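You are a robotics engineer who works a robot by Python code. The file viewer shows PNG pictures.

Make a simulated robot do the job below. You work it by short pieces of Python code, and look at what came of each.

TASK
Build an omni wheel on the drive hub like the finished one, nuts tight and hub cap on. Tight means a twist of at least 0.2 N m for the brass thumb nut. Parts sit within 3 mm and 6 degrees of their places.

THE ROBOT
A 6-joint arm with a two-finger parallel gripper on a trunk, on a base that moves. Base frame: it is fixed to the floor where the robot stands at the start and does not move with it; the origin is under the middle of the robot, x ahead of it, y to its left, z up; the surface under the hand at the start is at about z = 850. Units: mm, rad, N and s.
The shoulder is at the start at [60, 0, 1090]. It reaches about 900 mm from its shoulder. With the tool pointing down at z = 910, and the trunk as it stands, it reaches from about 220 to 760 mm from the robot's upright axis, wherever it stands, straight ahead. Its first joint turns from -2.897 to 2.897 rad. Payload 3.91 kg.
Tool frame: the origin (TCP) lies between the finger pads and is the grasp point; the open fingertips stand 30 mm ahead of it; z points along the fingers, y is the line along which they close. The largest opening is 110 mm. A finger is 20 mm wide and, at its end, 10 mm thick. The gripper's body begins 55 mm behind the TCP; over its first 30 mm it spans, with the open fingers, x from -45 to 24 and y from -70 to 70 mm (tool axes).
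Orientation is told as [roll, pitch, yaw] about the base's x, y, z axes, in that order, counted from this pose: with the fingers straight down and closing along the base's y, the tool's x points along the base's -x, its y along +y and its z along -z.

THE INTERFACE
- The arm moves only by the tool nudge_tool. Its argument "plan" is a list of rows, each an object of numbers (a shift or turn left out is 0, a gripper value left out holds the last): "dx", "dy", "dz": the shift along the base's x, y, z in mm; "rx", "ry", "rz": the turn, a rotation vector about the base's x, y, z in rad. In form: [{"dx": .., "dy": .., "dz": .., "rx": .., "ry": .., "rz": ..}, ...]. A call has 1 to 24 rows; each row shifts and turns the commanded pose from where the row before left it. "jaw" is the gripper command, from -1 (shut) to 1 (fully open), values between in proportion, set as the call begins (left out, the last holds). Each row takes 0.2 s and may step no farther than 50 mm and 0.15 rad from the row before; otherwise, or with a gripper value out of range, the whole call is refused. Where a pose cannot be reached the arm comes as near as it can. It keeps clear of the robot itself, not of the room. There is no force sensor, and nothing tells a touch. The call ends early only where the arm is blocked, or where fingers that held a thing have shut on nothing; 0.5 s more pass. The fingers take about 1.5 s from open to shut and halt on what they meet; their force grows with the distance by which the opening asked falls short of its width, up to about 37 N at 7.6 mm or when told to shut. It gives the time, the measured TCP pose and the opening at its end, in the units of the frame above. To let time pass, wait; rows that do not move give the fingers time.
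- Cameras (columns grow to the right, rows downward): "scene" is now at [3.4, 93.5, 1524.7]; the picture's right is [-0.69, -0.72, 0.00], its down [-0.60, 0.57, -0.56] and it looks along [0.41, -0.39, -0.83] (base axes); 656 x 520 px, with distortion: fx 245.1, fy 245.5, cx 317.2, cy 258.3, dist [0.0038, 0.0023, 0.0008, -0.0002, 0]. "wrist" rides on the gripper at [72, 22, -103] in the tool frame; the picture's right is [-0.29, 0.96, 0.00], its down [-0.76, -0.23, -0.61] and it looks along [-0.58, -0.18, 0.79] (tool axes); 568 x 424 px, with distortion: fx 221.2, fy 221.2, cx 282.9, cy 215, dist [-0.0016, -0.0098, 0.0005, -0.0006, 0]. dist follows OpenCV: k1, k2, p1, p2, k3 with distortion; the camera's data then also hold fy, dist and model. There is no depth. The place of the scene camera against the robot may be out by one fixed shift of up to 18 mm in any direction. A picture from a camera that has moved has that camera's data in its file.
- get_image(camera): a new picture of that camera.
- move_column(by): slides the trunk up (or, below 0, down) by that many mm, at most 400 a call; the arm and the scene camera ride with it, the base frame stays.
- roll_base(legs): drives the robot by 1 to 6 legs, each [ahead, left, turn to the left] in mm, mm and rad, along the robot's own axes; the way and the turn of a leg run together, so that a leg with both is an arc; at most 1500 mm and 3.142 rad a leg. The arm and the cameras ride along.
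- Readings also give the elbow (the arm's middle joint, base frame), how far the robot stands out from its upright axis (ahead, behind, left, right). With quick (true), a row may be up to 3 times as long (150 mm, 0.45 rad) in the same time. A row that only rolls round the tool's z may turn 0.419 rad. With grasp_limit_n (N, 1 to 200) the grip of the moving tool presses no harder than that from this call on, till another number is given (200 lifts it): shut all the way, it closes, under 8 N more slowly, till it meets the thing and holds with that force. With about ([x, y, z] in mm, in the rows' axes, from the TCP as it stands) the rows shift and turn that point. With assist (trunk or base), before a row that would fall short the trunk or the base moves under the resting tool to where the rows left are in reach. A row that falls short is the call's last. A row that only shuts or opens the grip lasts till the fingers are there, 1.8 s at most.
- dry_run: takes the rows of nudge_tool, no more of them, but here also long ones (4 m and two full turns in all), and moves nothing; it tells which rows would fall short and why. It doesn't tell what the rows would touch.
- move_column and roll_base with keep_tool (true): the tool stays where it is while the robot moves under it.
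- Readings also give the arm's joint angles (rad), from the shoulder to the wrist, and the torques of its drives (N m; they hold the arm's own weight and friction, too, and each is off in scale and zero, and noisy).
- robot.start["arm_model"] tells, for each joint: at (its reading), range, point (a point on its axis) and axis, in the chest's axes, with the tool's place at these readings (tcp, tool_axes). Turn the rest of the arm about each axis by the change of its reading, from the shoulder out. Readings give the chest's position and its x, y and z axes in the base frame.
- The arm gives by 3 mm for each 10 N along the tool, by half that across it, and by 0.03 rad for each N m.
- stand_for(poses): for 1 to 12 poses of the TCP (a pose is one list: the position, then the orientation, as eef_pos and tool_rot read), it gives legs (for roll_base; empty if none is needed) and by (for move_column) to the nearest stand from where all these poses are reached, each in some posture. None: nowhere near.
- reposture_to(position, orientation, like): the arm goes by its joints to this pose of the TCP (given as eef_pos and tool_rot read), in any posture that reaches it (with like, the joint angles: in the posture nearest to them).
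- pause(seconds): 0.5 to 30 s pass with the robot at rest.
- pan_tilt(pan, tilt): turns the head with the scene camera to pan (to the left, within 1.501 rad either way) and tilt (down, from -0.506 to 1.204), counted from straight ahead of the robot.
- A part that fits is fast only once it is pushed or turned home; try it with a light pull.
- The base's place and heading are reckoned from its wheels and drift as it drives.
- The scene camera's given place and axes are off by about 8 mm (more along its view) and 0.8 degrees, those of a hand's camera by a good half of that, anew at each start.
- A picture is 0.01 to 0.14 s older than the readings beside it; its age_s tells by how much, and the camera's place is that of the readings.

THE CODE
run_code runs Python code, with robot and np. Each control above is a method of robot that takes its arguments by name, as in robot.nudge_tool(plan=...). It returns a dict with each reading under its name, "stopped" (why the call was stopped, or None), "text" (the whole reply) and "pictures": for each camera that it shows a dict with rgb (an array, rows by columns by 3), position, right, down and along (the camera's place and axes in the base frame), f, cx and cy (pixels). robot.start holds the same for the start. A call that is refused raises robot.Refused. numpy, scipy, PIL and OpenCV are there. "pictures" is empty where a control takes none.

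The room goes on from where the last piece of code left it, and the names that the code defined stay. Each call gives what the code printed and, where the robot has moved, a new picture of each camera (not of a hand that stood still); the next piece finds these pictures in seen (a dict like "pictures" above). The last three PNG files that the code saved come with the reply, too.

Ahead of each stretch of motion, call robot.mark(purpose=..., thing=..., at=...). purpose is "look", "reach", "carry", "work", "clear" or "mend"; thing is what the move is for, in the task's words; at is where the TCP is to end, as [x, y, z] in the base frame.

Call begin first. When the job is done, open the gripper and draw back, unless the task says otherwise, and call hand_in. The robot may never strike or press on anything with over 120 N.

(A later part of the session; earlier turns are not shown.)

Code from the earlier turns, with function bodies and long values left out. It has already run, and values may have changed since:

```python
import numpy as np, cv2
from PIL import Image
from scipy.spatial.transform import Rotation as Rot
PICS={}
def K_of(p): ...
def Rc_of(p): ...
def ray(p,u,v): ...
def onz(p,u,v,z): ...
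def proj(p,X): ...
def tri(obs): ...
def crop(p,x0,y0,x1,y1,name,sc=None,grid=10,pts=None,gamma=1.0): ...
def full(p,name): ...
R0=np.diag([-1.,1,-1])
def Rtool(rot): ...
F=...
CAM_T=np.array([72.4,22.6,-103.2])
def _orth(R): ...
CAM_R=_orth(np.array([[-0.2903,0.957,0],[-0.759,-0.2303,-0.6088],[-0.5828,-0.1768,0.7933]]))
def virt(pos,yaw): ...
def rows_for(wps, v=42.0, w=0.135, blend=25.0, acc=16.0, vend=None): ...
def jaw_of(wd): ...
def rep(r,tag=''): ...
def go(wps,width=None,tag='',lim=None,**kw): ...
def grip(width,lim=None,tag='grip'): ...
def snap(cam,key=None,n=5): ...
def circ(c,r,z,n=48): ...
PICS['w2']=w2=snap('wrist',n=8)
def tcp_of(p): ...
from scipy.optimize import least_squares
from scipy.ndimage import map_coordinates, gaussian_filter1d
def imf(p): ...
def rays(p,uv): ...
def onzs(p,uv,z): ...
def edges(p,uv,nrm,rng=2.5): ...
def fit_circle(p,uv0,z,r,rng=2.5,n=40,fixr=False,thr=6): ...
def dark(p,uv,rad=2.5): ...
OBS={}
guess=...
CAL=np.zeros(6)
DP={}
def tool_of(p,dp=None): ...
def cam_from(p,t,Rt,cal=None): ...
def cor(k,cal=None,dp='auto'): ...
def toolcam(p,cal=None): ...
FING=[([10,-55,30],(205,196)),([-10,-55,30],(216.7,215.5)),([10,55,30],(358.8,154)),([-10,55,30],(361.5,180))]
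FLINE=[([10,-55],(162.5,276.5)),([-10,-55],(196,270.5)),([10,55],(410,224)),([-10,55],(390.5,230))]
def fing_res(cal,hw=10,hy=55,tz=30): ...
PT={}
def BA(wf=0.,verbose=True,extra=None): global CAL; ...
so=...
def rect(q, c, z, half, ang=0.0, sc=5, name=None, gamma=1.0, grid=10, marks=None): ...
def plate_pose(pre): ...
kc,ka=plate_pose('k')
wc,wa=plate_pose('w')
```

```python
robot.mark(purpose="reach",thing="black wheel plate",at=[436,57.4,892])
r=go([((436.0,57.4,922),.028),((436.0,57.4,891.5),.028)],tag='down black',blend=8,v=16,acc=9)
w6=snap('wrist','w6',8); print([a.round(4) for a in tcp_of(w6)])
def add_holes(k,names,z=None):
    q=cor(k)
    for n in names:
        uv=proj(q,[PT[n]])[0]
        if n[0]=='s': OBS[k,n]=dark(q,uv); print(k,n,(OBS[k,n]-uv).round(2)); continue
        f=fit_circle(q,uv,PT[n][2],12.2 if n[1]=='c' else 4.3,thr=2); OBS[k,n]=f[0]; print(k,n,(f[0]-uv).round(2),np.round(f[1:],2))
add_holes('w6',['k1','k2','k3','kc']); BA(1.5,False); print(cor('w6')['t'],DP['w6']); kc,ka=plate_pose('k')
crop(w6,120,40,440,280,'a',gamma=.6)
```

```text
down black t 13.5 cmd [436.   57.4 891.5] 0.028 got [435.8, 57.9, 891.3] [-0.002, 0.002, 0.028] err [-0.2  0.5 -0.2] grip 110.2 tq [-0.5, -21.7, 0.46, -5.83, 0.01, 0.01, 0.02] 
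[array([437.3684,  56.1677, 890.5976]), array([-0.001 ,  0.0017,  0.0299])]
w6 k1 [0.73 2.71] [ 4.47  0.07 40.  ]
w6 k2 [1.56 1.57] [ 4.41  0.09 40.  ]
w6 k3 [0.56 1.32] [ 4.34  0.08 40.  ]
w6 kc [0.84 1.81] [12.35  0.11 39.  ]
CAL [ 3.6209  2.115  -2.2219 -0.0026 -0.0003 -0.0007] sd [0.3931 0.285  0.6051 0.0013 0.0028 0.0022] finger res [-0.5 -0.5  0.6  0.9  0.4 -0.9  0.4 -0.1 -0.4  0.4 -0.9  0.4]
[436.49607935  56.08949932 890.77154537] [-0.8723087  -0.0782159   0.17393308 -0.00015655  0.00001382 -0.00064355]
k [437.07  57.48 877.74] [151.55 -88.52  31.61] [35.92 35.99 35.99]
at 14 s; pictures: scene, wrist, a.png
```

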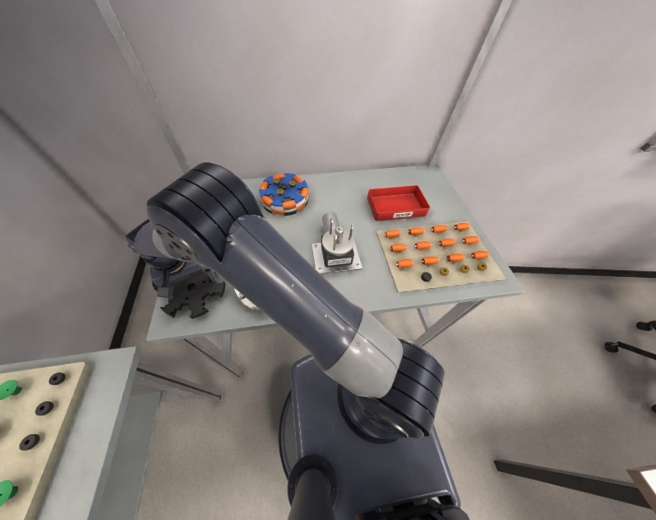

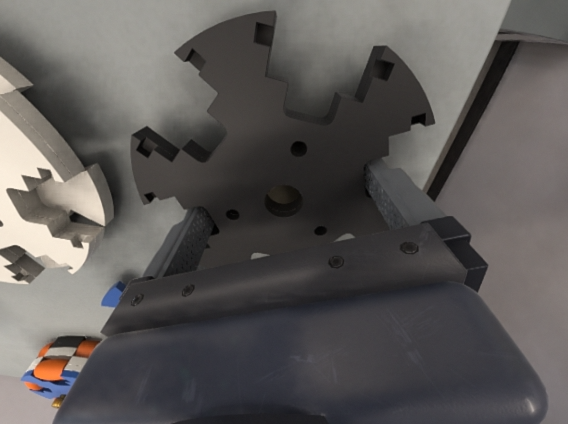

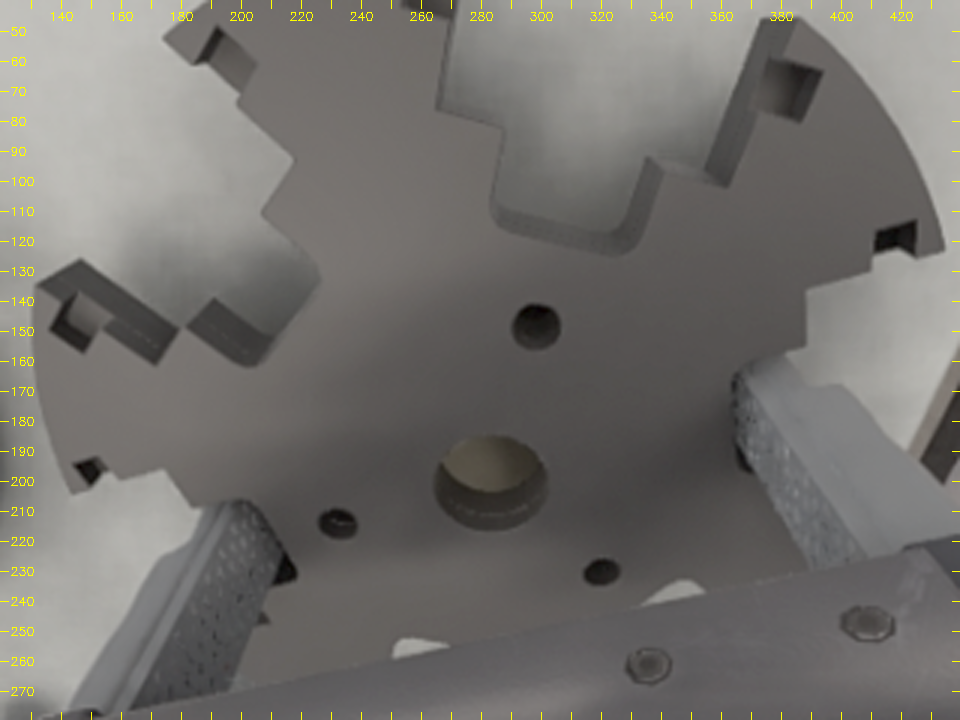

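```python
r=grip(0)
w7=snap('wrist','w7',6)
robot.mark(purpose="carry",thing="black wheel plate",at=[364,-380,960])
r=go([((436,57.4,960),.028),((410,-60,1030),-.08),((375,-225,1058),-.22)],tag='carry black',blend=[35,80])
w8=snap('wrist','w8',8); s8=snap('scene','s8',8); print([a.round(4) for a in tcp_of(w8)])
crop(w8,60,80,260,280,'a',gamma=.9)
```

```text
grip t 14.6 cmd [436.   57.4 891.5] 0.028 got [435.6, 58.1, 891.5] [-0.002, 0.002, 0.028] err [-0.4  0.7  0. ] grip 103.5 tq [0.44, -21.69, 0.49, -6.58, -0.19, 0.22, 0.03] 
carry black t 17.4 cmd [ 375. -225. 1058.] -0.22 got [373.2, -226.3, 1058.8] [-0.005, -0.001, -0.22] err [-1.8 -1.3  0.8] grip 103.5 tq [-0.62, -13.88, 0.49, -7.74, -0.09, 0.17, 0.02] 
[array([ 373.3757, -227.7926, 1057.9591]), array([-0.0045, -0.0021, -0.219 ])]
at 17 s; pictures: scene, wrist, a.png
```

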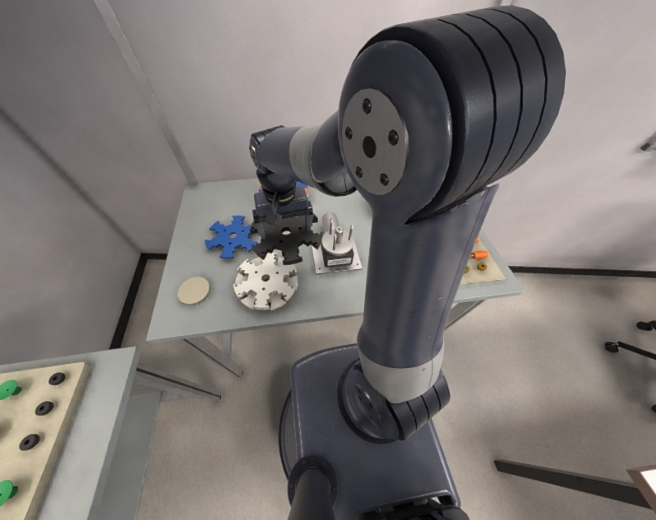

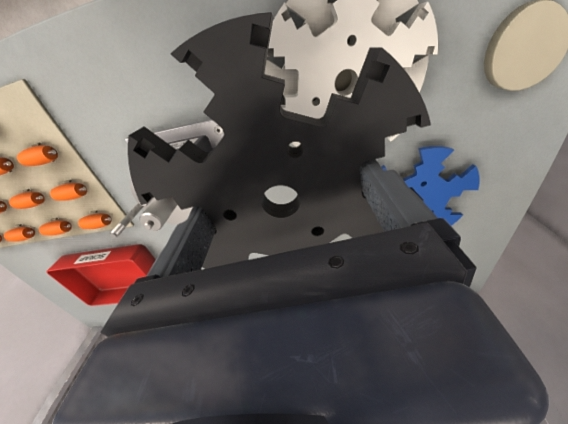

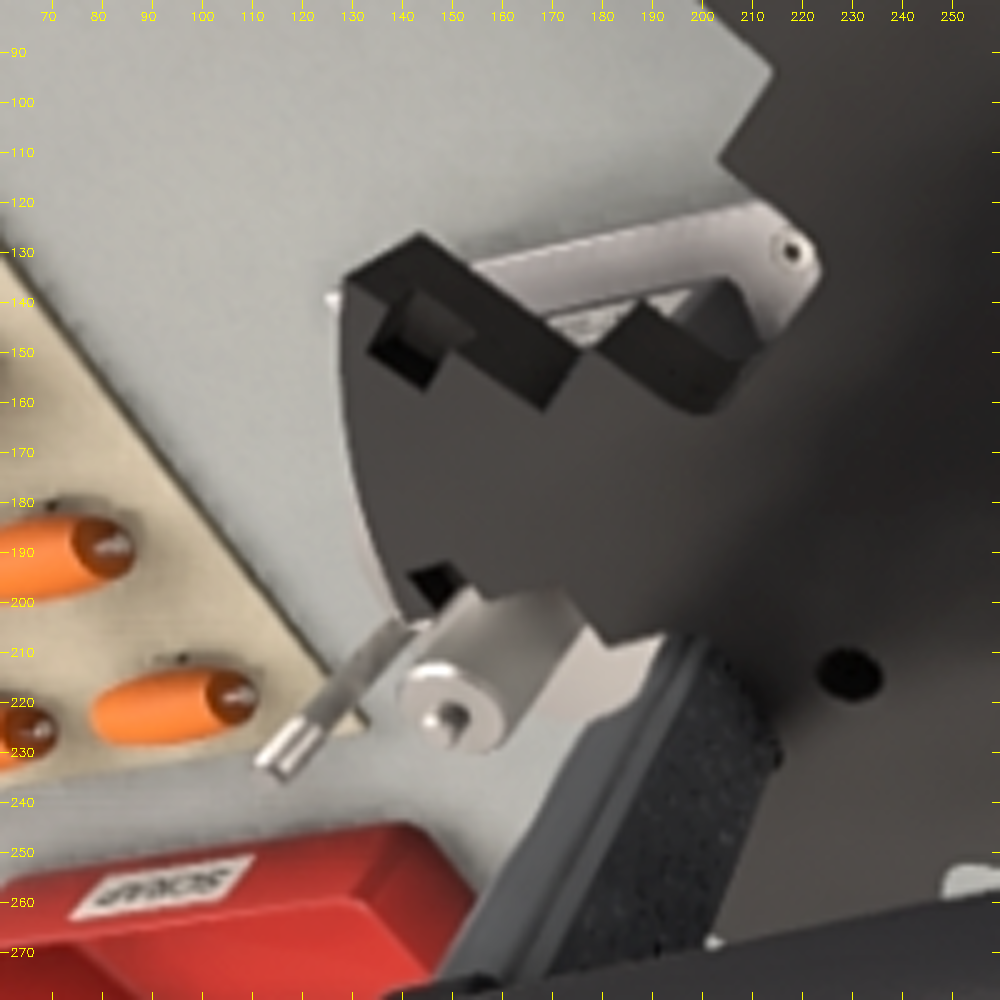

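```python
def prior_t(p):
    t,Rt=tool_of(p)
    if 'cmd' in p and 'eef_pos' in p and np.linalg.norm(p['eef_pos']-t)<2.6: return (p['eef_pos']-t)*.45
    return np.zeros(3)
def BA(wf=1.5,verbose=True,extra=None):
    global CAL
    ks=sorted({k for k,n in OBS}); ns=sorted({n for k,n in OBS if sum((kk,n) in OBS for kk in ks)>1})
    for n in ns:
        if n not in PT: PT[n]=tri([(cor(k),*OBS[k,n]) for k in ks if (k,n) in OBS])[0]
    x0=np.r_[CAL,np.concatenate([DP.get(k,np.zeros(6)) for k in ks]),np.concatenate([PT[n] for n in ns])]
    idx={k:[i for i,n in enumerate(ns) if (k,n) in OBS] for k in ks}; uv={k:np.array([OBS[k,ns[i]] for i in idx[k]]) for k in ks}
    pr={k:np.r_[prior_t(PICS[k]),0,0,0] for k in ks}
    def f(x,det=False):
        cal=x[:6]; Xp=x[6+6*len(ks):].reshape(-1,3); r=[cal/np.r_[4,4,4,.008,.008,.008]]; D={}
        for j,k in enumerate(ks):
            dp=x[6+6*j:12+6*j]; r.append((dp-pr[k])/(np.r_[5,5,.6,.0015,.0015,.01] if k=='w0' else np.r_[.5,.5,.5,.0015,.0015,.0015]))
            if idx[k]:
                e=proj(cor(k,cal,dp),Xp[idx[k]])-uv[k]; D[k]=e; r.append(e.ravel()/.12)
        if wf: r.append(fing_res(cal)*wf)
        if extra: r.append(extra(cal,dict(zip(ns,Xp))))
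        return D if det else np.concatenate(r)
    so=least_squares(f,x0,x_scale='jac',loss='soft_l1',f_scale=2.5); x=so.x
    sd=np.sqrt(np.diag(np.linalg.inv(so.jac.T@so.jac)))
    CAL=x[:6].copy()
    for j,k in enumerate(ks): DP[k]=x[6+6*j:12+6*j]
    for i,n in enumerate(ns): PT[n]=x[6+6*len(ks):].reshape(-1,3)[i]
    print('CAL',CAL.round(4),'sd',sd[:6].round(4),'finger res',fing_res(CAL).round(1))
    if verbose:
        for k,e in f(x,True).items(): print(k,DP[k].round(4),'rms',np.sqrt((e**2).mean()).round(3),'t-cmd',(cor(k)['t']-PICS[k].get('cmd',0)).round(2))
        for n in ns: print(n,PT[n].round(2))
add_holes('w8',['s2','w1','w2','b1']); BA()
HUB=np.array([364.,-380.,np.radians(11.5),930.,46.,996.,985.])
def hubpts(h=None):
    h=HUB if h is None else h
    L=[circ(h[:2],h[4],h[3],90),circ(h[:2],11.5,h[6],30),circ(h[:2],11.5,h[3],30)]
    for i in range(3):
        a=h[2]+i*2*np.pi/3; c=h[:2]+36*np.array([np.cos(a),np.sin(a)]); L+=[circ(c,3,h[3],10),circ(c,3,h[5],10)]
    return np.vstack(L)
def montage(items,name,size=500,cols=None,gamma=1.):
    ims=[]
    for q,Pw,box in items:
        uv=proj(q,Pw)
        if box is None:
            lo=uv.min(0)-6;hi=uv.max(0)+6; c=(lo+hi)/2; h=max(hi-lo)/2
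        else: c=np.array(box[:2],float);h=box[2]
        sc=size/(2*h); Mx=np.array([[sc,0,size/2-sc*c[0]],[0,sc,size/2-sc*c[1]]])
        im=cv2.warpAffine(imf(q),Mx,(size,size),flags=cv2.INTER_CUBIC); im=(255*np.clip(im/255,0,1)**gamma).astype(np.uint8)
        for u,v in uv@Mx[:,:2].T+Mx[:,2]:
            if abs(u)<5000 and abs(v)<5000: cv2.circle(im,(int(round(u)),int(round(v))),1,(0,255,0),-1)
        ims.append(im)
    cols=cols or min(len(ims),2)
    while len(ims)%cols: ims.append(ims[0]*0)
    Image.fromarray(np.vstack([np.hstack(ims[i:i+cols]) for i in range(0,len(ims),cols)])).save(name+'.png')
montage([(cor(k),hubpts(),None) for k in('w0','w2','w3','w4')],'a',560)
montage([(cor(k),hubpts(),None) for k in('w8',)],'b',700)
```

```text
w8 s2 [-0.    0.15]
w8 w1 [-0.26  0.44] [ 4.41  0.   40.  ]
w8 w2 [-0.13  0.37] [ 4.38  0.02 40.  ]
w8 b1 [-0.17  0.  ] [ 4.09  0.03 40.  ]
CAL [ 3.6034  1.9572 -2.39   -0.0019 -0.0011  0.0002] sd [0.3998 0.2877 0.6094 0.0014 0.0029 0.0021] finger res [-0.4 -0.5  0.6  0.9  0.4 -0.8  0.3 -0.  -0.4  0.4 -0.9  0.3]
w0 [-0.0293  3.2205 -0.2272  0.0002  0.0007  0.0049] rms 0.081 t-cmd [ 351.68   67.26 1230.95]
w2 [ 0.0695 -0.9862 -0.136  -0.0008  0.0005  0.0006] rms 0.059 t-cmd [-0.18 -0.52 -0.33]
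w3 [-0.0925  0.2896  0.4515 -0.0004  0.0002  0.0013] rms 0.033 t-cmd [-0.07 -0.72  1.17]
w4 [ 0.1075  0.4892  0.1093  0.0006 -0.0006  0.0001] rms 0.034 t-cmd [ 0.96 -0.69  1.57]
w5 [ 0.787   0.6734  0.0049  0.0003 -0.0003 -0.0015] rms 0.038 t-cmd [0.24 0.46 1.6 ]
w6 [-1.2414  0.432   0.4346 -0.0001  0.0001 -0.0007] rms 0.027 t-cmd [ 0.13 -0.8  -0.47]
w8 [-0.2511  0.4811  0.3365 -0.0003 -0.0002 -0.0002] rms 0.034 t-cmd [-1.88 -2.31  0.3 ]
b1 [551.7  -84.62 869.96]
b3 [613.92 -83.18 870.03]
k1 [405.11  75.06 877.87]
k2 [437.67  21.97 878.08]
k3 [467.33  76.86 878.03]
kc [436.7   57.91 877.85]
s1 [ 301.58 -425.57  856.82]
s2 [ 340.02 -309.54  857.36]
s3 [ 427.34 -338.19  858.52]
w1 [ 332.6  -127.31  888.56]
w2 [ 365.23 -180.44  888.83]
w3 [ 394.83 -125.61  888.73]
wc [ 364.24 -144.44  888.7 ]
at 17 s; pictures: a.png, b.png
```

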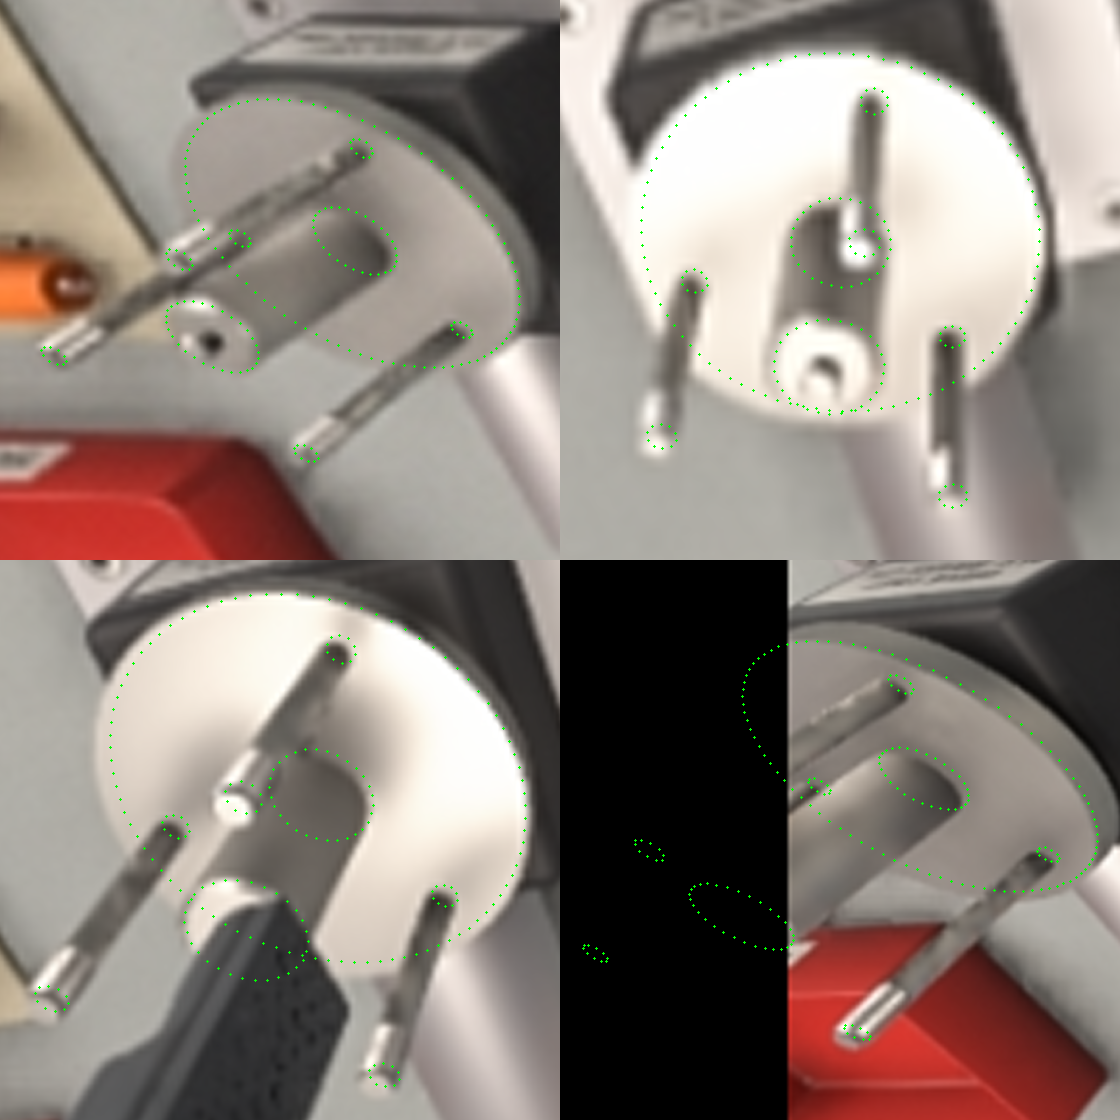

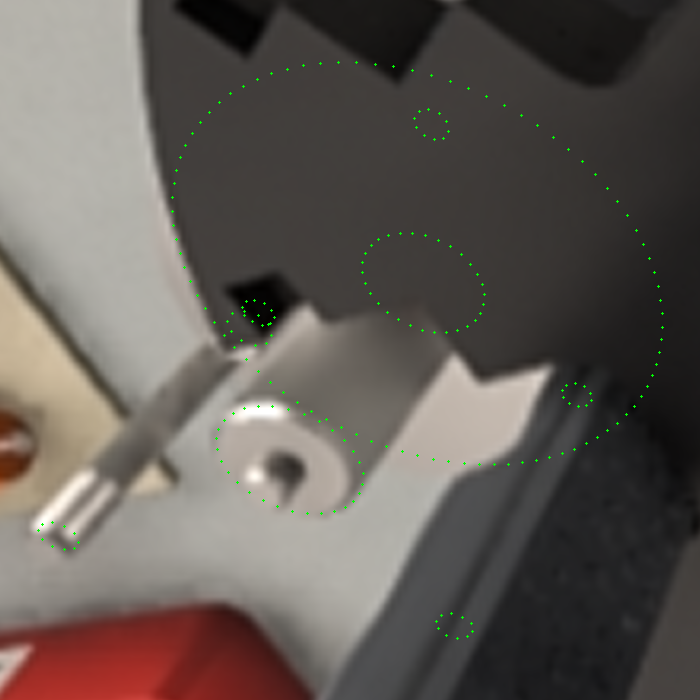

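```python
def circT(c,r,z,n=48,a0=0,a1=2*np.pi):
    a=np.linspace(a0,a1,n,endpoint=False); return np.c_[c[0]+r*np.cos(a),c[1]+r*np.sin(a),np.full(n,z),-np.sin(a),np.cos(a),np.zeros(n)]
def silT(q,c,r,z0,z1,n=12):
    d=q['position'][:2]-c[:2]; D=np.linalg.norm(d); a=np.arctan2(d[1],d[0]); b=np.arccos(min(1,r/D)); L=[]
    for sg in(-1,1):
        p_=c[:2]+r*np.array([np.cos(a+sg*b),np.sin(a+sg*b)]); L.append(np.c_[np.tile(p_,(n,1)),np.linspace(z0,z1,n),np.tile([0,0,1.],(n,1))])
    return np.vstack(L)
def edgefit(qs,model,x0,rngs=(2.5,1.5,1.),thr=5,prior=None,masks=None,fs=.25,quiet=False):
    x=np.array(x0,float)
    for rg in rngs:
        D=[]
        for j,q in enumerate(qs):
            Mo=model(x,q); uv=proj(q,Mo[:,:3]); tg=proj(q,Mo[:,:3]+.05*Mo[:,3:6])-uv; nr=np.c_[tg[:,1],-tg[:,0]]; nr/=np.linalg.norm(nr,axis=1)[:,None]+1e-12
            e,g=edges(q,uv,nr,rg); ok=g>thr
            if 'mask' in q: ok&=map_coordinates(q['mask'].astype(float),[uv[:,1],uv[:,0]],order=0,cval=1)<.5
            D.append((e[ok],nr[ok],ok,np.sqrt(np.clip(g[ok]/(4*thr),0,1))))
        def f(x):
            r=[((proj(q,model(x,q)[ok,:3])-e)*nr).sum(1)*wt for q,(e,nr,ok,wt) in zip(qs,D) if ok.any()]
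            if prior is not None: r.append((x-x0)/np.array(prior)*.25)
            return np.concatenate(r)
        so=least_squares(f,x,loss='cauchy',f_scale=fs*max(1,rg/1.2),x_scale='jac'); x=so.x
    if not quiet: print('fit',x.round(3),'n',[int(d[2].sum()) for d in D],'med',np.median(np.abs(so.fun)).round(3))
    return x
def hubmodel(h,q):
    L=[circT(h[:2],h[4],h[3],70),silT(q,h[:2],h[8],h[3]+4,h[6]-4,12),circT(h[:2],h[8]-.3,h[6],24)]
    for i in range(3):
        a=h[2]+i*2*np.pi/3; c=h[:2]+36*np.array([np.cos(a),np.sin(a)]); d=c-q['position'][:2]; b=np.arctan2(d[1],d[0])
        L+=[silT(q,c,h[7],h[3]+3,h[5]-14,18),circT(c,h[7],h[5],6,b-1,b+1.3),circT(c,h[7],h[3],6,b+np.pi-1,b+np.pi+1.3)]
    return np.vstack(L)
qs=[cor(k) for k in('w0','w2','w3','w4')]
h0=np.array([364.3,-380.8,np.radians(11.5),930.5,47.5,997.,985.,3,11.7])
HUB=edgefit(qs,hubmodel,h0); print(np.degrees(HUB[2]))
edgefit(qs[1:],hubmodel,h0); edgefit(qs[2:],hubmodel,h0)
montage([(q,hubmodel(HUB,q)[:,:3],None) for q in qs[1:]+[cor('w8')]],'a',560)
# plate outline model
def plate_outline(holes_off=0.,slots=True):
    S=[]
    def seg(a,b,n):
        a=np.array(a,float);b=np.array(b,float);t=np.linspace(0,1,n+2)[1:-1,None]; d=(b-a)/np.linalg.norm(b-a); S.append(np.c_[a+(b-a)*t,np.tile(d,(n,1))])
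    seg((51,-10),(51,10),4)
    for sg in(-1,1):
        seg((54,13*sg),(65.3,13*sg),3); seg((65.3,13*sg),(65.3,24*sg),3); seg((65.3,24*sg),(76.5,24*sg),3)
        if slots: seg((76.5,24*sg),(76.5,31*sg),1); seg((83.5,24*sg),(83.5,31*sg),1); seg((76.5,31*sg),(83.5,31*sg),1)
    a=np.radians(np.linspace(18,42,8)); S.append(np.c_[91.5*np.cos(a),91.5*np.sin(a),-np.sin(a),np.cos(a)])
    S=np.vstack(S); L=[]
    for k in range(6):
        c,s_=np.cos(k*np.pi/3),np.sin(k*np.pi/3); R2=np.array([[c,-s_],[s_,c]]); z=np.zeros((len(S),1)); L.append(np.c_[S[:,:2]@R2.T,z,S[:,2:]@R2.T,z])
    for k in range(3):
        a=holes_off+k*2*np.pi/3; L.append(circT(36*np.array([np.cos(a),np.sin(a)]),4.35,0,16))
    L.append(circT([0,0],12.25,0,24))
    return np.vstack(L)
def platemodel(O,flip=False):
    def m(x,q):
        R=Rot.from_euler('xyz',x[3:6]).as_matrix() if len(x)==6 else Rot.from_euler('z',x[3]).as_matrix()
        return np.c_[O[:,:3]@R.T+x[:3],O[:,3:]@R.T]
    return m
def handcam(p): return cam_from(p,np.zeros(3),R0)   # frame: TCP origin, base axes at zero rotation
OK_=plate_outline(np.pi/3)
def body_mask(width):
    m=np.zeros((424,568),np.uint8); cv2.fillPoly(m,[np.array([[30,424],[98,330],[128,276],[425,220],[455,213],[490,262],[480,295],[555,400],[555,424]])],1)
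    q=toolcam(w2)
    for sg in(-1,1):
        Pp=np.array([[x,sg*(width/2+dy),z] for x in(-10.5,10.5) for dy,z in[(-.5,30.5),(9,30.5),(12,10),(17,5),(18,-50),(-.5,-50)]])
        cv2.fillConvexPoly(m,cv2.convexHull(proj(q,Pp).round().astype(np.int32)),1)
    return cv2.dilate(m,np.ones((5,5),np.uint8))
for k in('w6','w7','w8'):
    q=handcam(PICS[k]); q['mask']=body_mask(PICS[k]['grip_width'])
    inh=edgefit([q],platemodel(OK_),[0.5,0,-13,0,0,np.pi/2],rngs=(4,2.5,1.5,1),thr=3)
montage([(q,platemodel(OK_)(inh,q)[:,:3],None)],'b',1000,gamma=.6)
```

```text
fit [ 364.28  -381.528    0.201  931.759   48.031  997.685  983.103    3.489   11.813] n [211, 237, 230, 129] med 0.138
11.520020905055114
fit [ 364.292 -381.517    0.201  931.832   48.014  997.734  983.239    3.481   11.757] n [236, 229, 129] med 0.135
fit [ 364.261 -381.34     0.201  931.993   47.92   998.01   983.241    3.499   11.743] n [231, 129] med 0.13
fit [  0.459   1.413 -12.733   0.002  -0.006   1.571] n [164] med 0.172
fit [  0.367  -0.65  -12.966   0.001  -0.007   1.568] n [162] med 0.19
fit [  0.342  -0.491 -12.919  -0.002  -0.002   1.568] n [153] med 0.223
at 17 s; pictures: a.png, b.png
```

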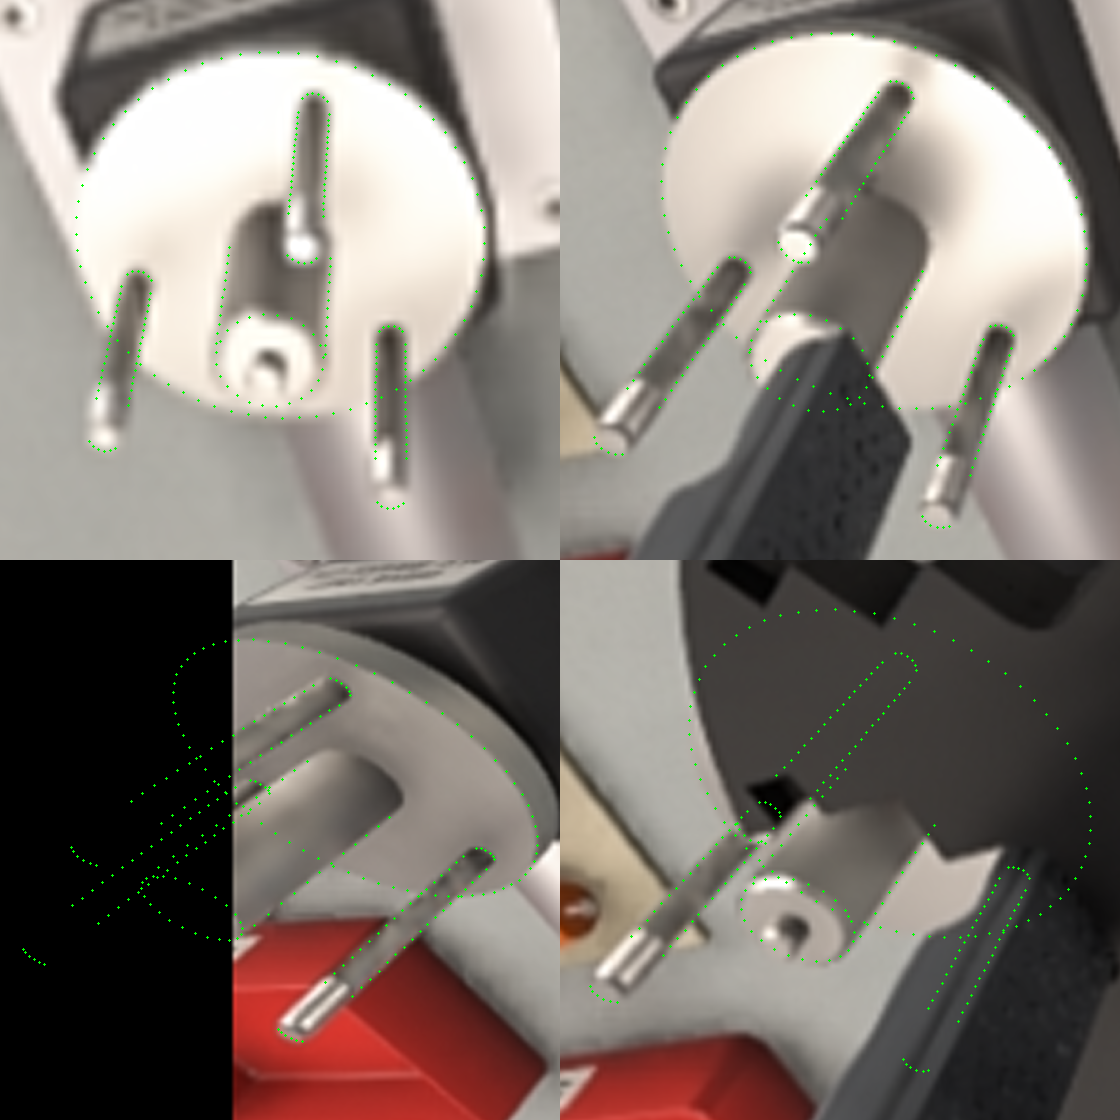

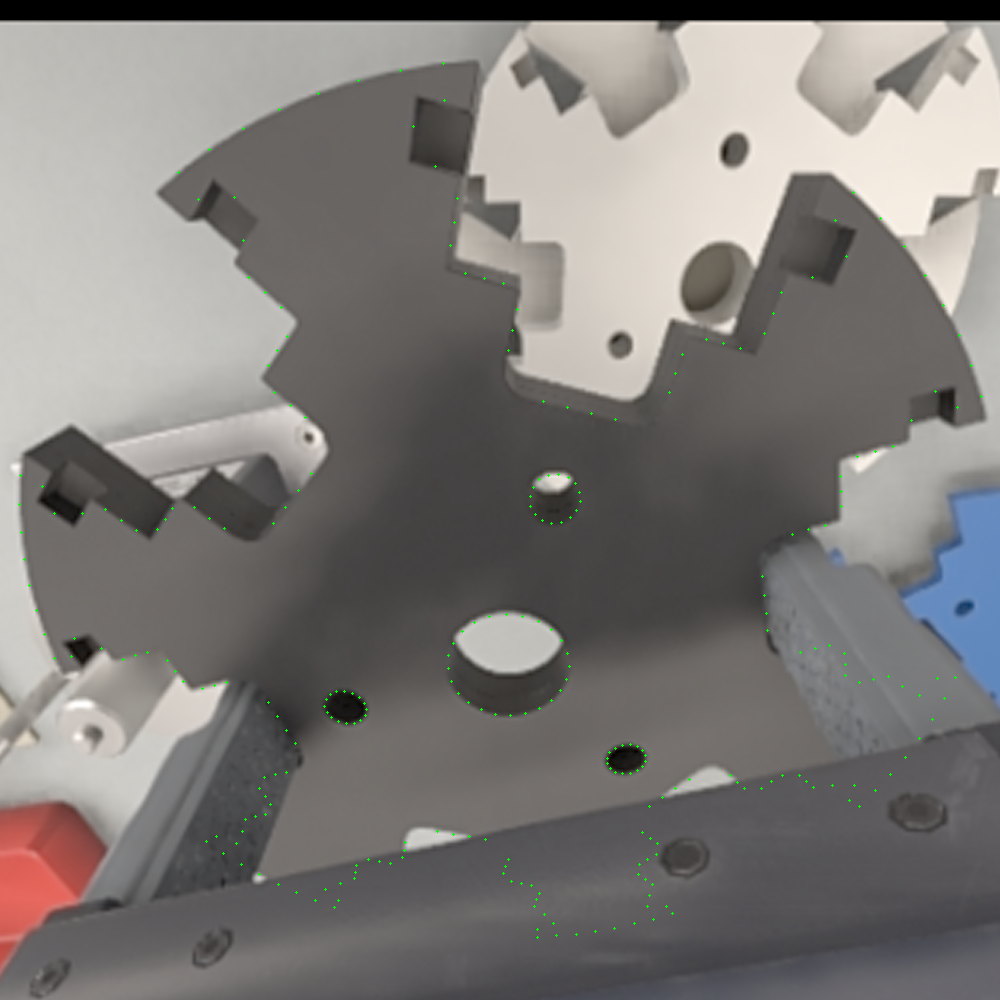

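```python
r=go([((365,-372,1054),-.318),((364.1,-380.9,1033),-.320)],tag='hover black',blend=18,vend=10)
w9=snap('wrist','w9',8); s9=snap('scene','s9',8); print([a.round(4) for a in tcp_of(w9)])
q=cor('w9'); crop(q,0,0,568,300,'a',pts=proj(q,np.vstack([hubmodel(HUB,q)[:,:3],list(PT.values())])),gamma=.8,grid=20)
crop(q,180,20,400,240,'b',pts=proj(q,np.vstack([hubmodel(HUB,q)[:,:3],list(PT.values())])),gamma=.8)
```

```text
hover black t 19.4 cmd [ 364.1 -380.9 1033. ] -0.32 got [364.2, -381.1, 1031.4] [-0.003, 0.005, -0.316] err [ 0.1 -0.2 -1.6] grip 103.5 tq [0.51, -14.3, 0.46, -7.47, -0.1, 0.0, -0.06] 
[array([ 363.3283, -382.6921, 1032.0121]), array([-0.0031,  0.005 , -0.3155])]
at 19 s; pictures: scene, wrist, a.png, b.png
```

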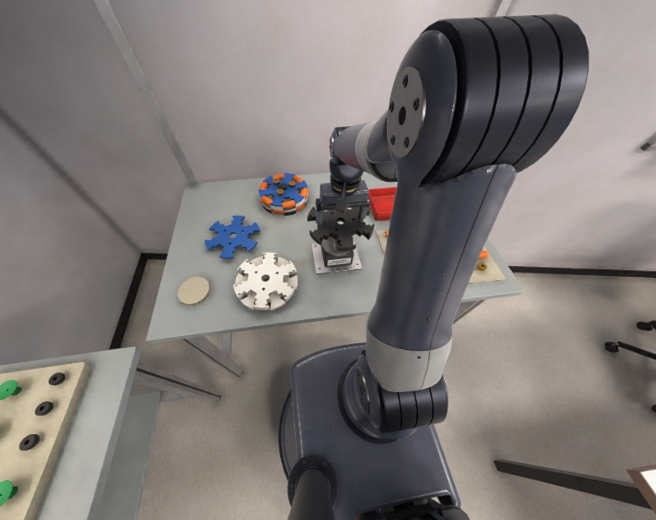

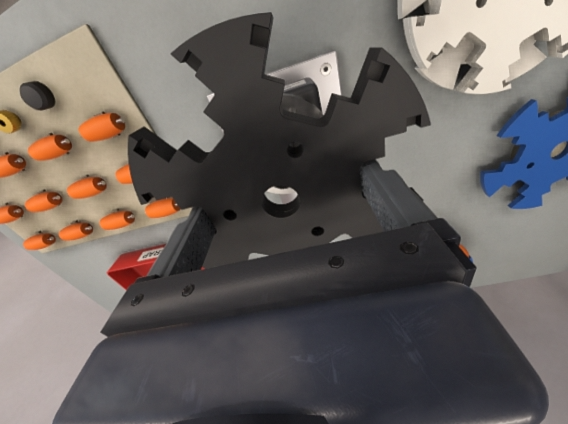

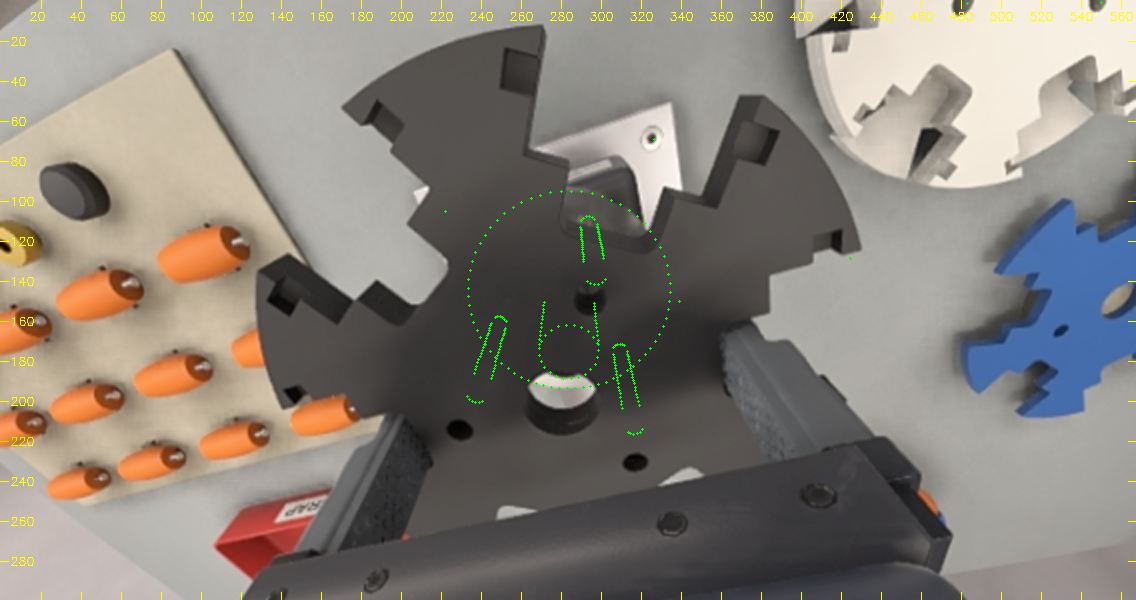

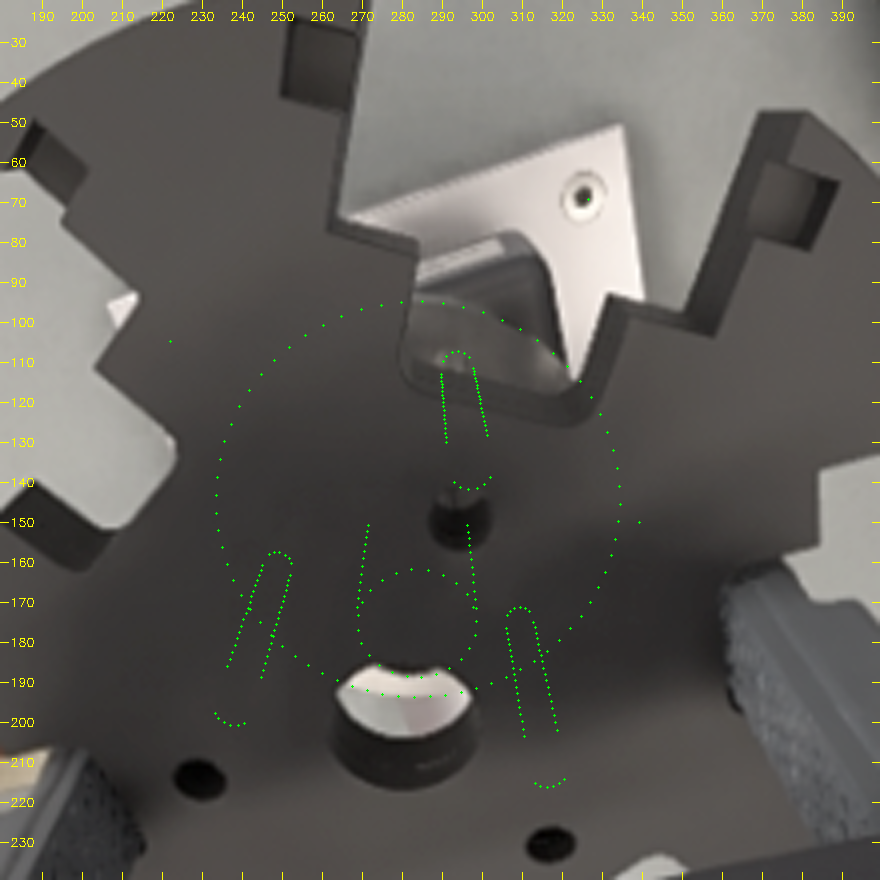

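```python
OW_=plate_outline(np.pi/6); OB_=plate_outline(np.pi/6,slots=False)
def corm(k,extra=None):
    q=cor(k); q['mask']=body_mask(float(PICS[k].get('grip_width',110)))
    if 'xmask' in PICS[k]: q['mask']=q['mask']|PICS[k]['xmask']
    return q
def held_mask(p,inh,th,full=False):
    q=handcam(p); m=np.zeros((424,568),np.uint8); pts=[]
    for k in range(6):
        c,s_=np.cos(k*np.pi/3),np.sin(k*np.pi/3); R2=np.array([[c,-s_],[s_,c]]); a=np.radians(np.linspace(-15 if full else 15.2,44.8,8))
        L=[] if full else [(65.3,-24),(65.3,-13),(51,-13),(51,13),(65.3,13),(65.3,24)]
        pts.append(np.array(L+list(np.c_[91.5*np.cos(a),91.5*np.sin(a)]))@R2.T)
    pts=np.vstack(pts); R=Rot.from_euler('xyz',inh[3:]).as_matrix()
    for z in np.linspace(0,-th,12): cv2.fillPoly(m,[proj(q,np.c_[pts,np.full(len(pts),z)]@R.T+inh[:3]).round().astype(np.int32)],1)
    return cv2.dilate(m,np.ones((7,7),np.uint8))
for k in('w8','w9'): PICS[k]['xmask']=held_mask(PICS[k],inh,16)
WH=edgefit([corm(k) for k in('w2','w3','w4','w5')],platemodel(OW_),[364.2,-144.4,888.7,np.radians(1.55)])
BL=edgefit([corm(k) for k in('w0','w2','w3','w4')],platemodel(OB_),[583.2,-101.9,870,np.radians(1.5)])
def rectT(x,n=30):
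    cx,cy,z,a,hx,hy=x; e1=np.array([np.cos(a),np.sin(a),0]);e2=np.array([-e1[1],e1[0],0]); c=np.array([cx,cy,z]); t=np.linspace(-.95,.95,n)[:,None]; L=[]
    for sg in(-1,1): L+= [np.c_[c+sg*hx*e1+t*hy*e2,np.tile(e2,(n,1))],np.c_[c+sg*hy*e2+t*hx*e1,np.tile(e1,(n,1))]]
    return np.vstack(L)
q2=cor('w2'); C=np.array([onz(q2,*uv,855) for uv in[(175.3,115),(48.5,160.5),(118,233),(225,207.5)]]); print(C.round(1))
TR=edgefit([corm(k) for k in('w0','w2','w3','w8')],lambda x,q:rectT(x),[*C.mean(0),np.radians(-18.5),np.linalg.norm(C[0]-C[3])/2,np.linalg.norm(C[0]-C[1])/2])
BP=edgefit([corm(k) for k in('w0','w2','w3','w4')],lambda x,q:rectT(x,16),[364.3,-381.7,856,np.radians(-18.5),55,70])
montage([(corm(k),np.vstack([rectT(TR),rectT(BP),platemodel(OW_)(WH,0),platemodel(OB_)(BL,0)])[:,:3],(284,212,284)) for k in('w3',)],'a',1136)
WORLD=dict(tray=rectT(TR),bp=rectT(BP,24),white=platemodel(OW_)(WH,0),blue=platemodel(OB_)(BL,0),flange=circT(HUB[:2],HUB[4],HUB[3],140))
def localize(k,items=None,extra=None,rngs=(3,2,1.2,1),thr=5,quiet=False):
    p=PICS[k]; Mo=np.vstack([WORLD[i] for i in (items if items is not None else WORLD)]+([extra] if extra is not None else [])); pr=np.r_[prior_t(p),0,0,0]; dp=pr.copy(); mask=corm(k)['mask']
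    for rg in rngs:
        q=cor(k,None,dp); front=((Mo[:,:3]-q['position'])@q['along'])>.4*np.linalg.norm(Mo[:,:3]-q['position'],axis=1); M_=Mo[front]
        uv=proj(q,M_[:,:3]); tg=proj(q,M_[:,:3]+.05*M_[:,3:6])-uv; nr=np.c_[tg[:,1],-tg[:,0]]; nr/=np.linalg.norm(nr,axis=1)[:,None]
        e,g=edges(q,uv,nr,rg); ok=(g>thr)&(map_coordinates(mask.astype(float),[uv[:,1],uv[:,0]],order=0,cval=1)<.5); wt=np.sqrt(np.clip(g[ok]/(4*thr),0,1)); fs=.25*max(1,rg/1.2)
        def f(d):
            r=((proj(cor(k,None,d),M_[ok,:3])-e[ok])*nr[ok]).sum(1)*wt
            return np.r_[np.sign(r)*fs*np.sqrt(np.log1p((r/fs)**2))/.5,(d-pr)/np.r_[.7,.7,.7,.0013,.0013,.0013]]
        so=least_squares(f,dp,x_scale='jac'); dp=so.x
    DP[k]=dp; q=cor(k)
    if not quiet: print('loc',k,'t',q['t'].round(2),Rot.from_matrix(q['Rt']@R0).as_euler('xyz').round(4),'t-cmd',(q['t']-p['cmd']).round(2),'dp',dp.round(4),'n',ok.sum(),'med',(np.median(np.abs(so.fun[:-6]))*.5).round(2))
    return q
def held_pose(q,inh):
    Rh=q['Rt']@R0; return q['t']+Rh@inh[:3],Rot.from_matrix(Rh@Rot.from_euler('xyz',inh[3:]).as_matrix()).as_euler('xyz')
q=localize('w9'); c,an=held_pose(q,inh); print('plate',c.round(2),np.degrees(an).round(2),'off',(c[:2]-HUB[:2]).round(2))
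crop(q,180,20,400,240,'b',pts=proj(q,np.vstack([hubmodel(HUB,q)[:,:3],list(PT.values()),WORLD['bp'][:,:3]])),gamma=.8)
```

```text
fit [ 364.225 -144.433  888.725    0.027] n [274, 230, 279, 147] med 0.125
fit [ 583.133 -101.703  869.644    0.028] n [234, 136, 150, 91] med 0.125
[[ 167.6 -482.8  855. ]
 [  60.3 -808.4  855. ]
 [ 283.9 -884.7  855. ]
 [ 395.2 -561.1  855. ]]
fit [ 227.751 -689.62   850.779   -0.323  121.953  174.164] n [36, 103, 67, 56] med 0.12
fit [ 364.496 -381.764  853.903   -0.322   59.547   73.711] n [51, 57, 44, 43] med 0.136
loc w9 t [ 364.23 -381.77 1032.18] [-0.0015  0.0049 -0.3156] t-cmd [ 0.13 -0.87 -0.82] dp [ 0.9067  0.9172  0.1655  0.0015 -0.0006 -0.0001] n 294 med 0.12
plate [ 364.34 -382.35 1019.26] [ 0.15 -0.03 71.75] off [ 0.06 -0.82]
at 19 s; pictures: a.png, b.png
```

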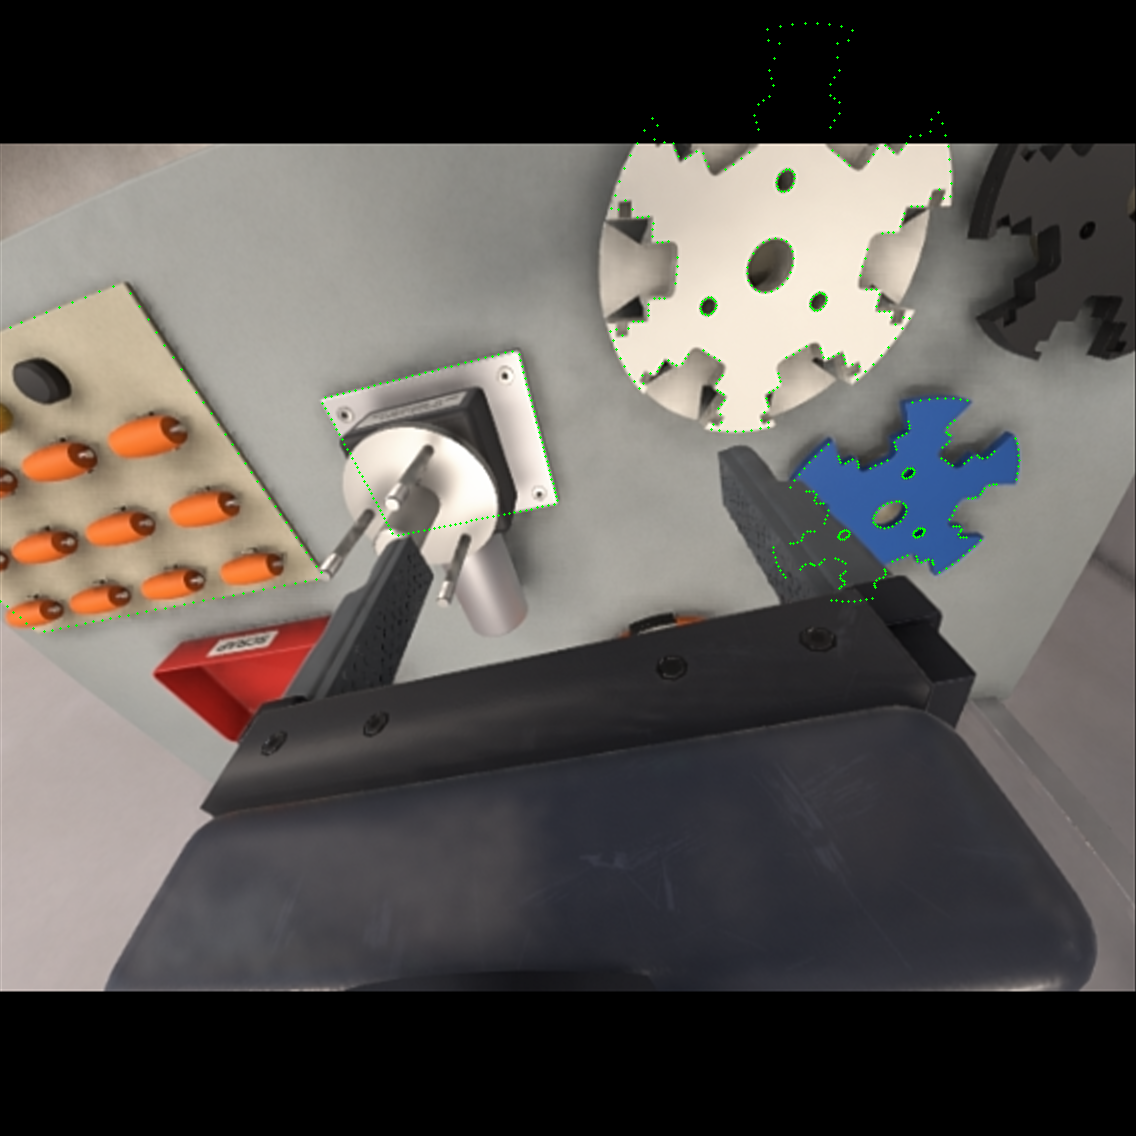

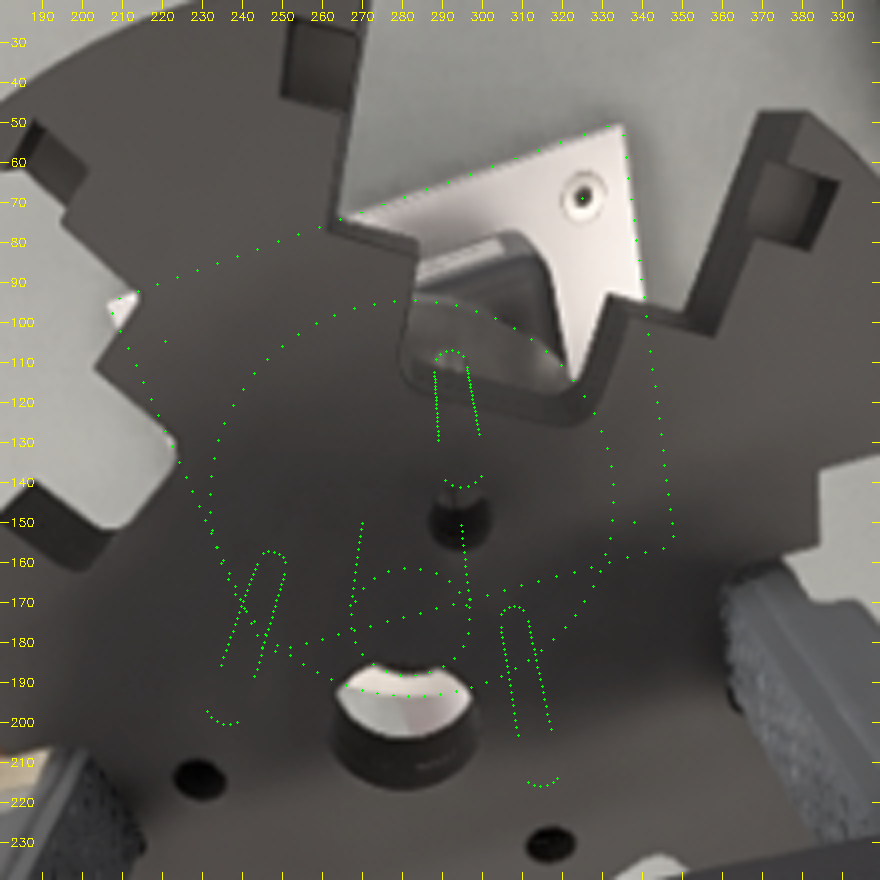

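```python
r=go([((364.1,-380.15,1029),-.322),((364.1,-380.15,1016),-.322)],tag='onto studs',blend=1,v=5,acc=5)
w10=snap('wrist','w10',8)
def inhand(p,O,x0,quiet=False):
    q=handcam(p); q['mask']=body_mask(float(p['grip_width'])); return edgefit([q],platemodel(O),x0,rngs=(3,2,1.2,1),thr=3,quiet=quiet)
inh2=inhand(w10,OK_,inh); w10['xmask']=held_mask(w10,inh2,16)
q=localize('w10'); c,an=held_pose(q,inh2); print('plate',c.round(2),np.degrees(an).round(2),'off',(c[:2]-HUB[:2]).round(2))
crop(q,180,60,400,260,'b',gamma=.7)
```

```text
onto studs t 20.9 cmd [ 364.1 -380.2 1016. ] -0.322 got [363.8, -379.9, 1017.8] [-0.001, 0.005, -0.316] err [-0.3  0.2  1.8] grip 103.5 tq [0.5, -14.92, 0.48, -6.31, -0.15, 0.07, -0.08] 
fit [  0.35   -0.516 -12.951  -0.001  -0.003   1.568] n [152] med 0.224
loc w10 t [ 363.52 -381.04 1016.26] [-0.0013  0.0048 -0.316 ] t-cmd [-0.58 -0.89  0.26] dp [ 0.2853  0.1884  0.0294  0.0003 -0.001   0.0008] n 264 med 0.12
plate [ 363.63 -381.64 1003.31] [ 0.25 -0.12 71.72] off [-0.65 -0.11]
at 21 s; pictures: scene, wrist, b.png
```

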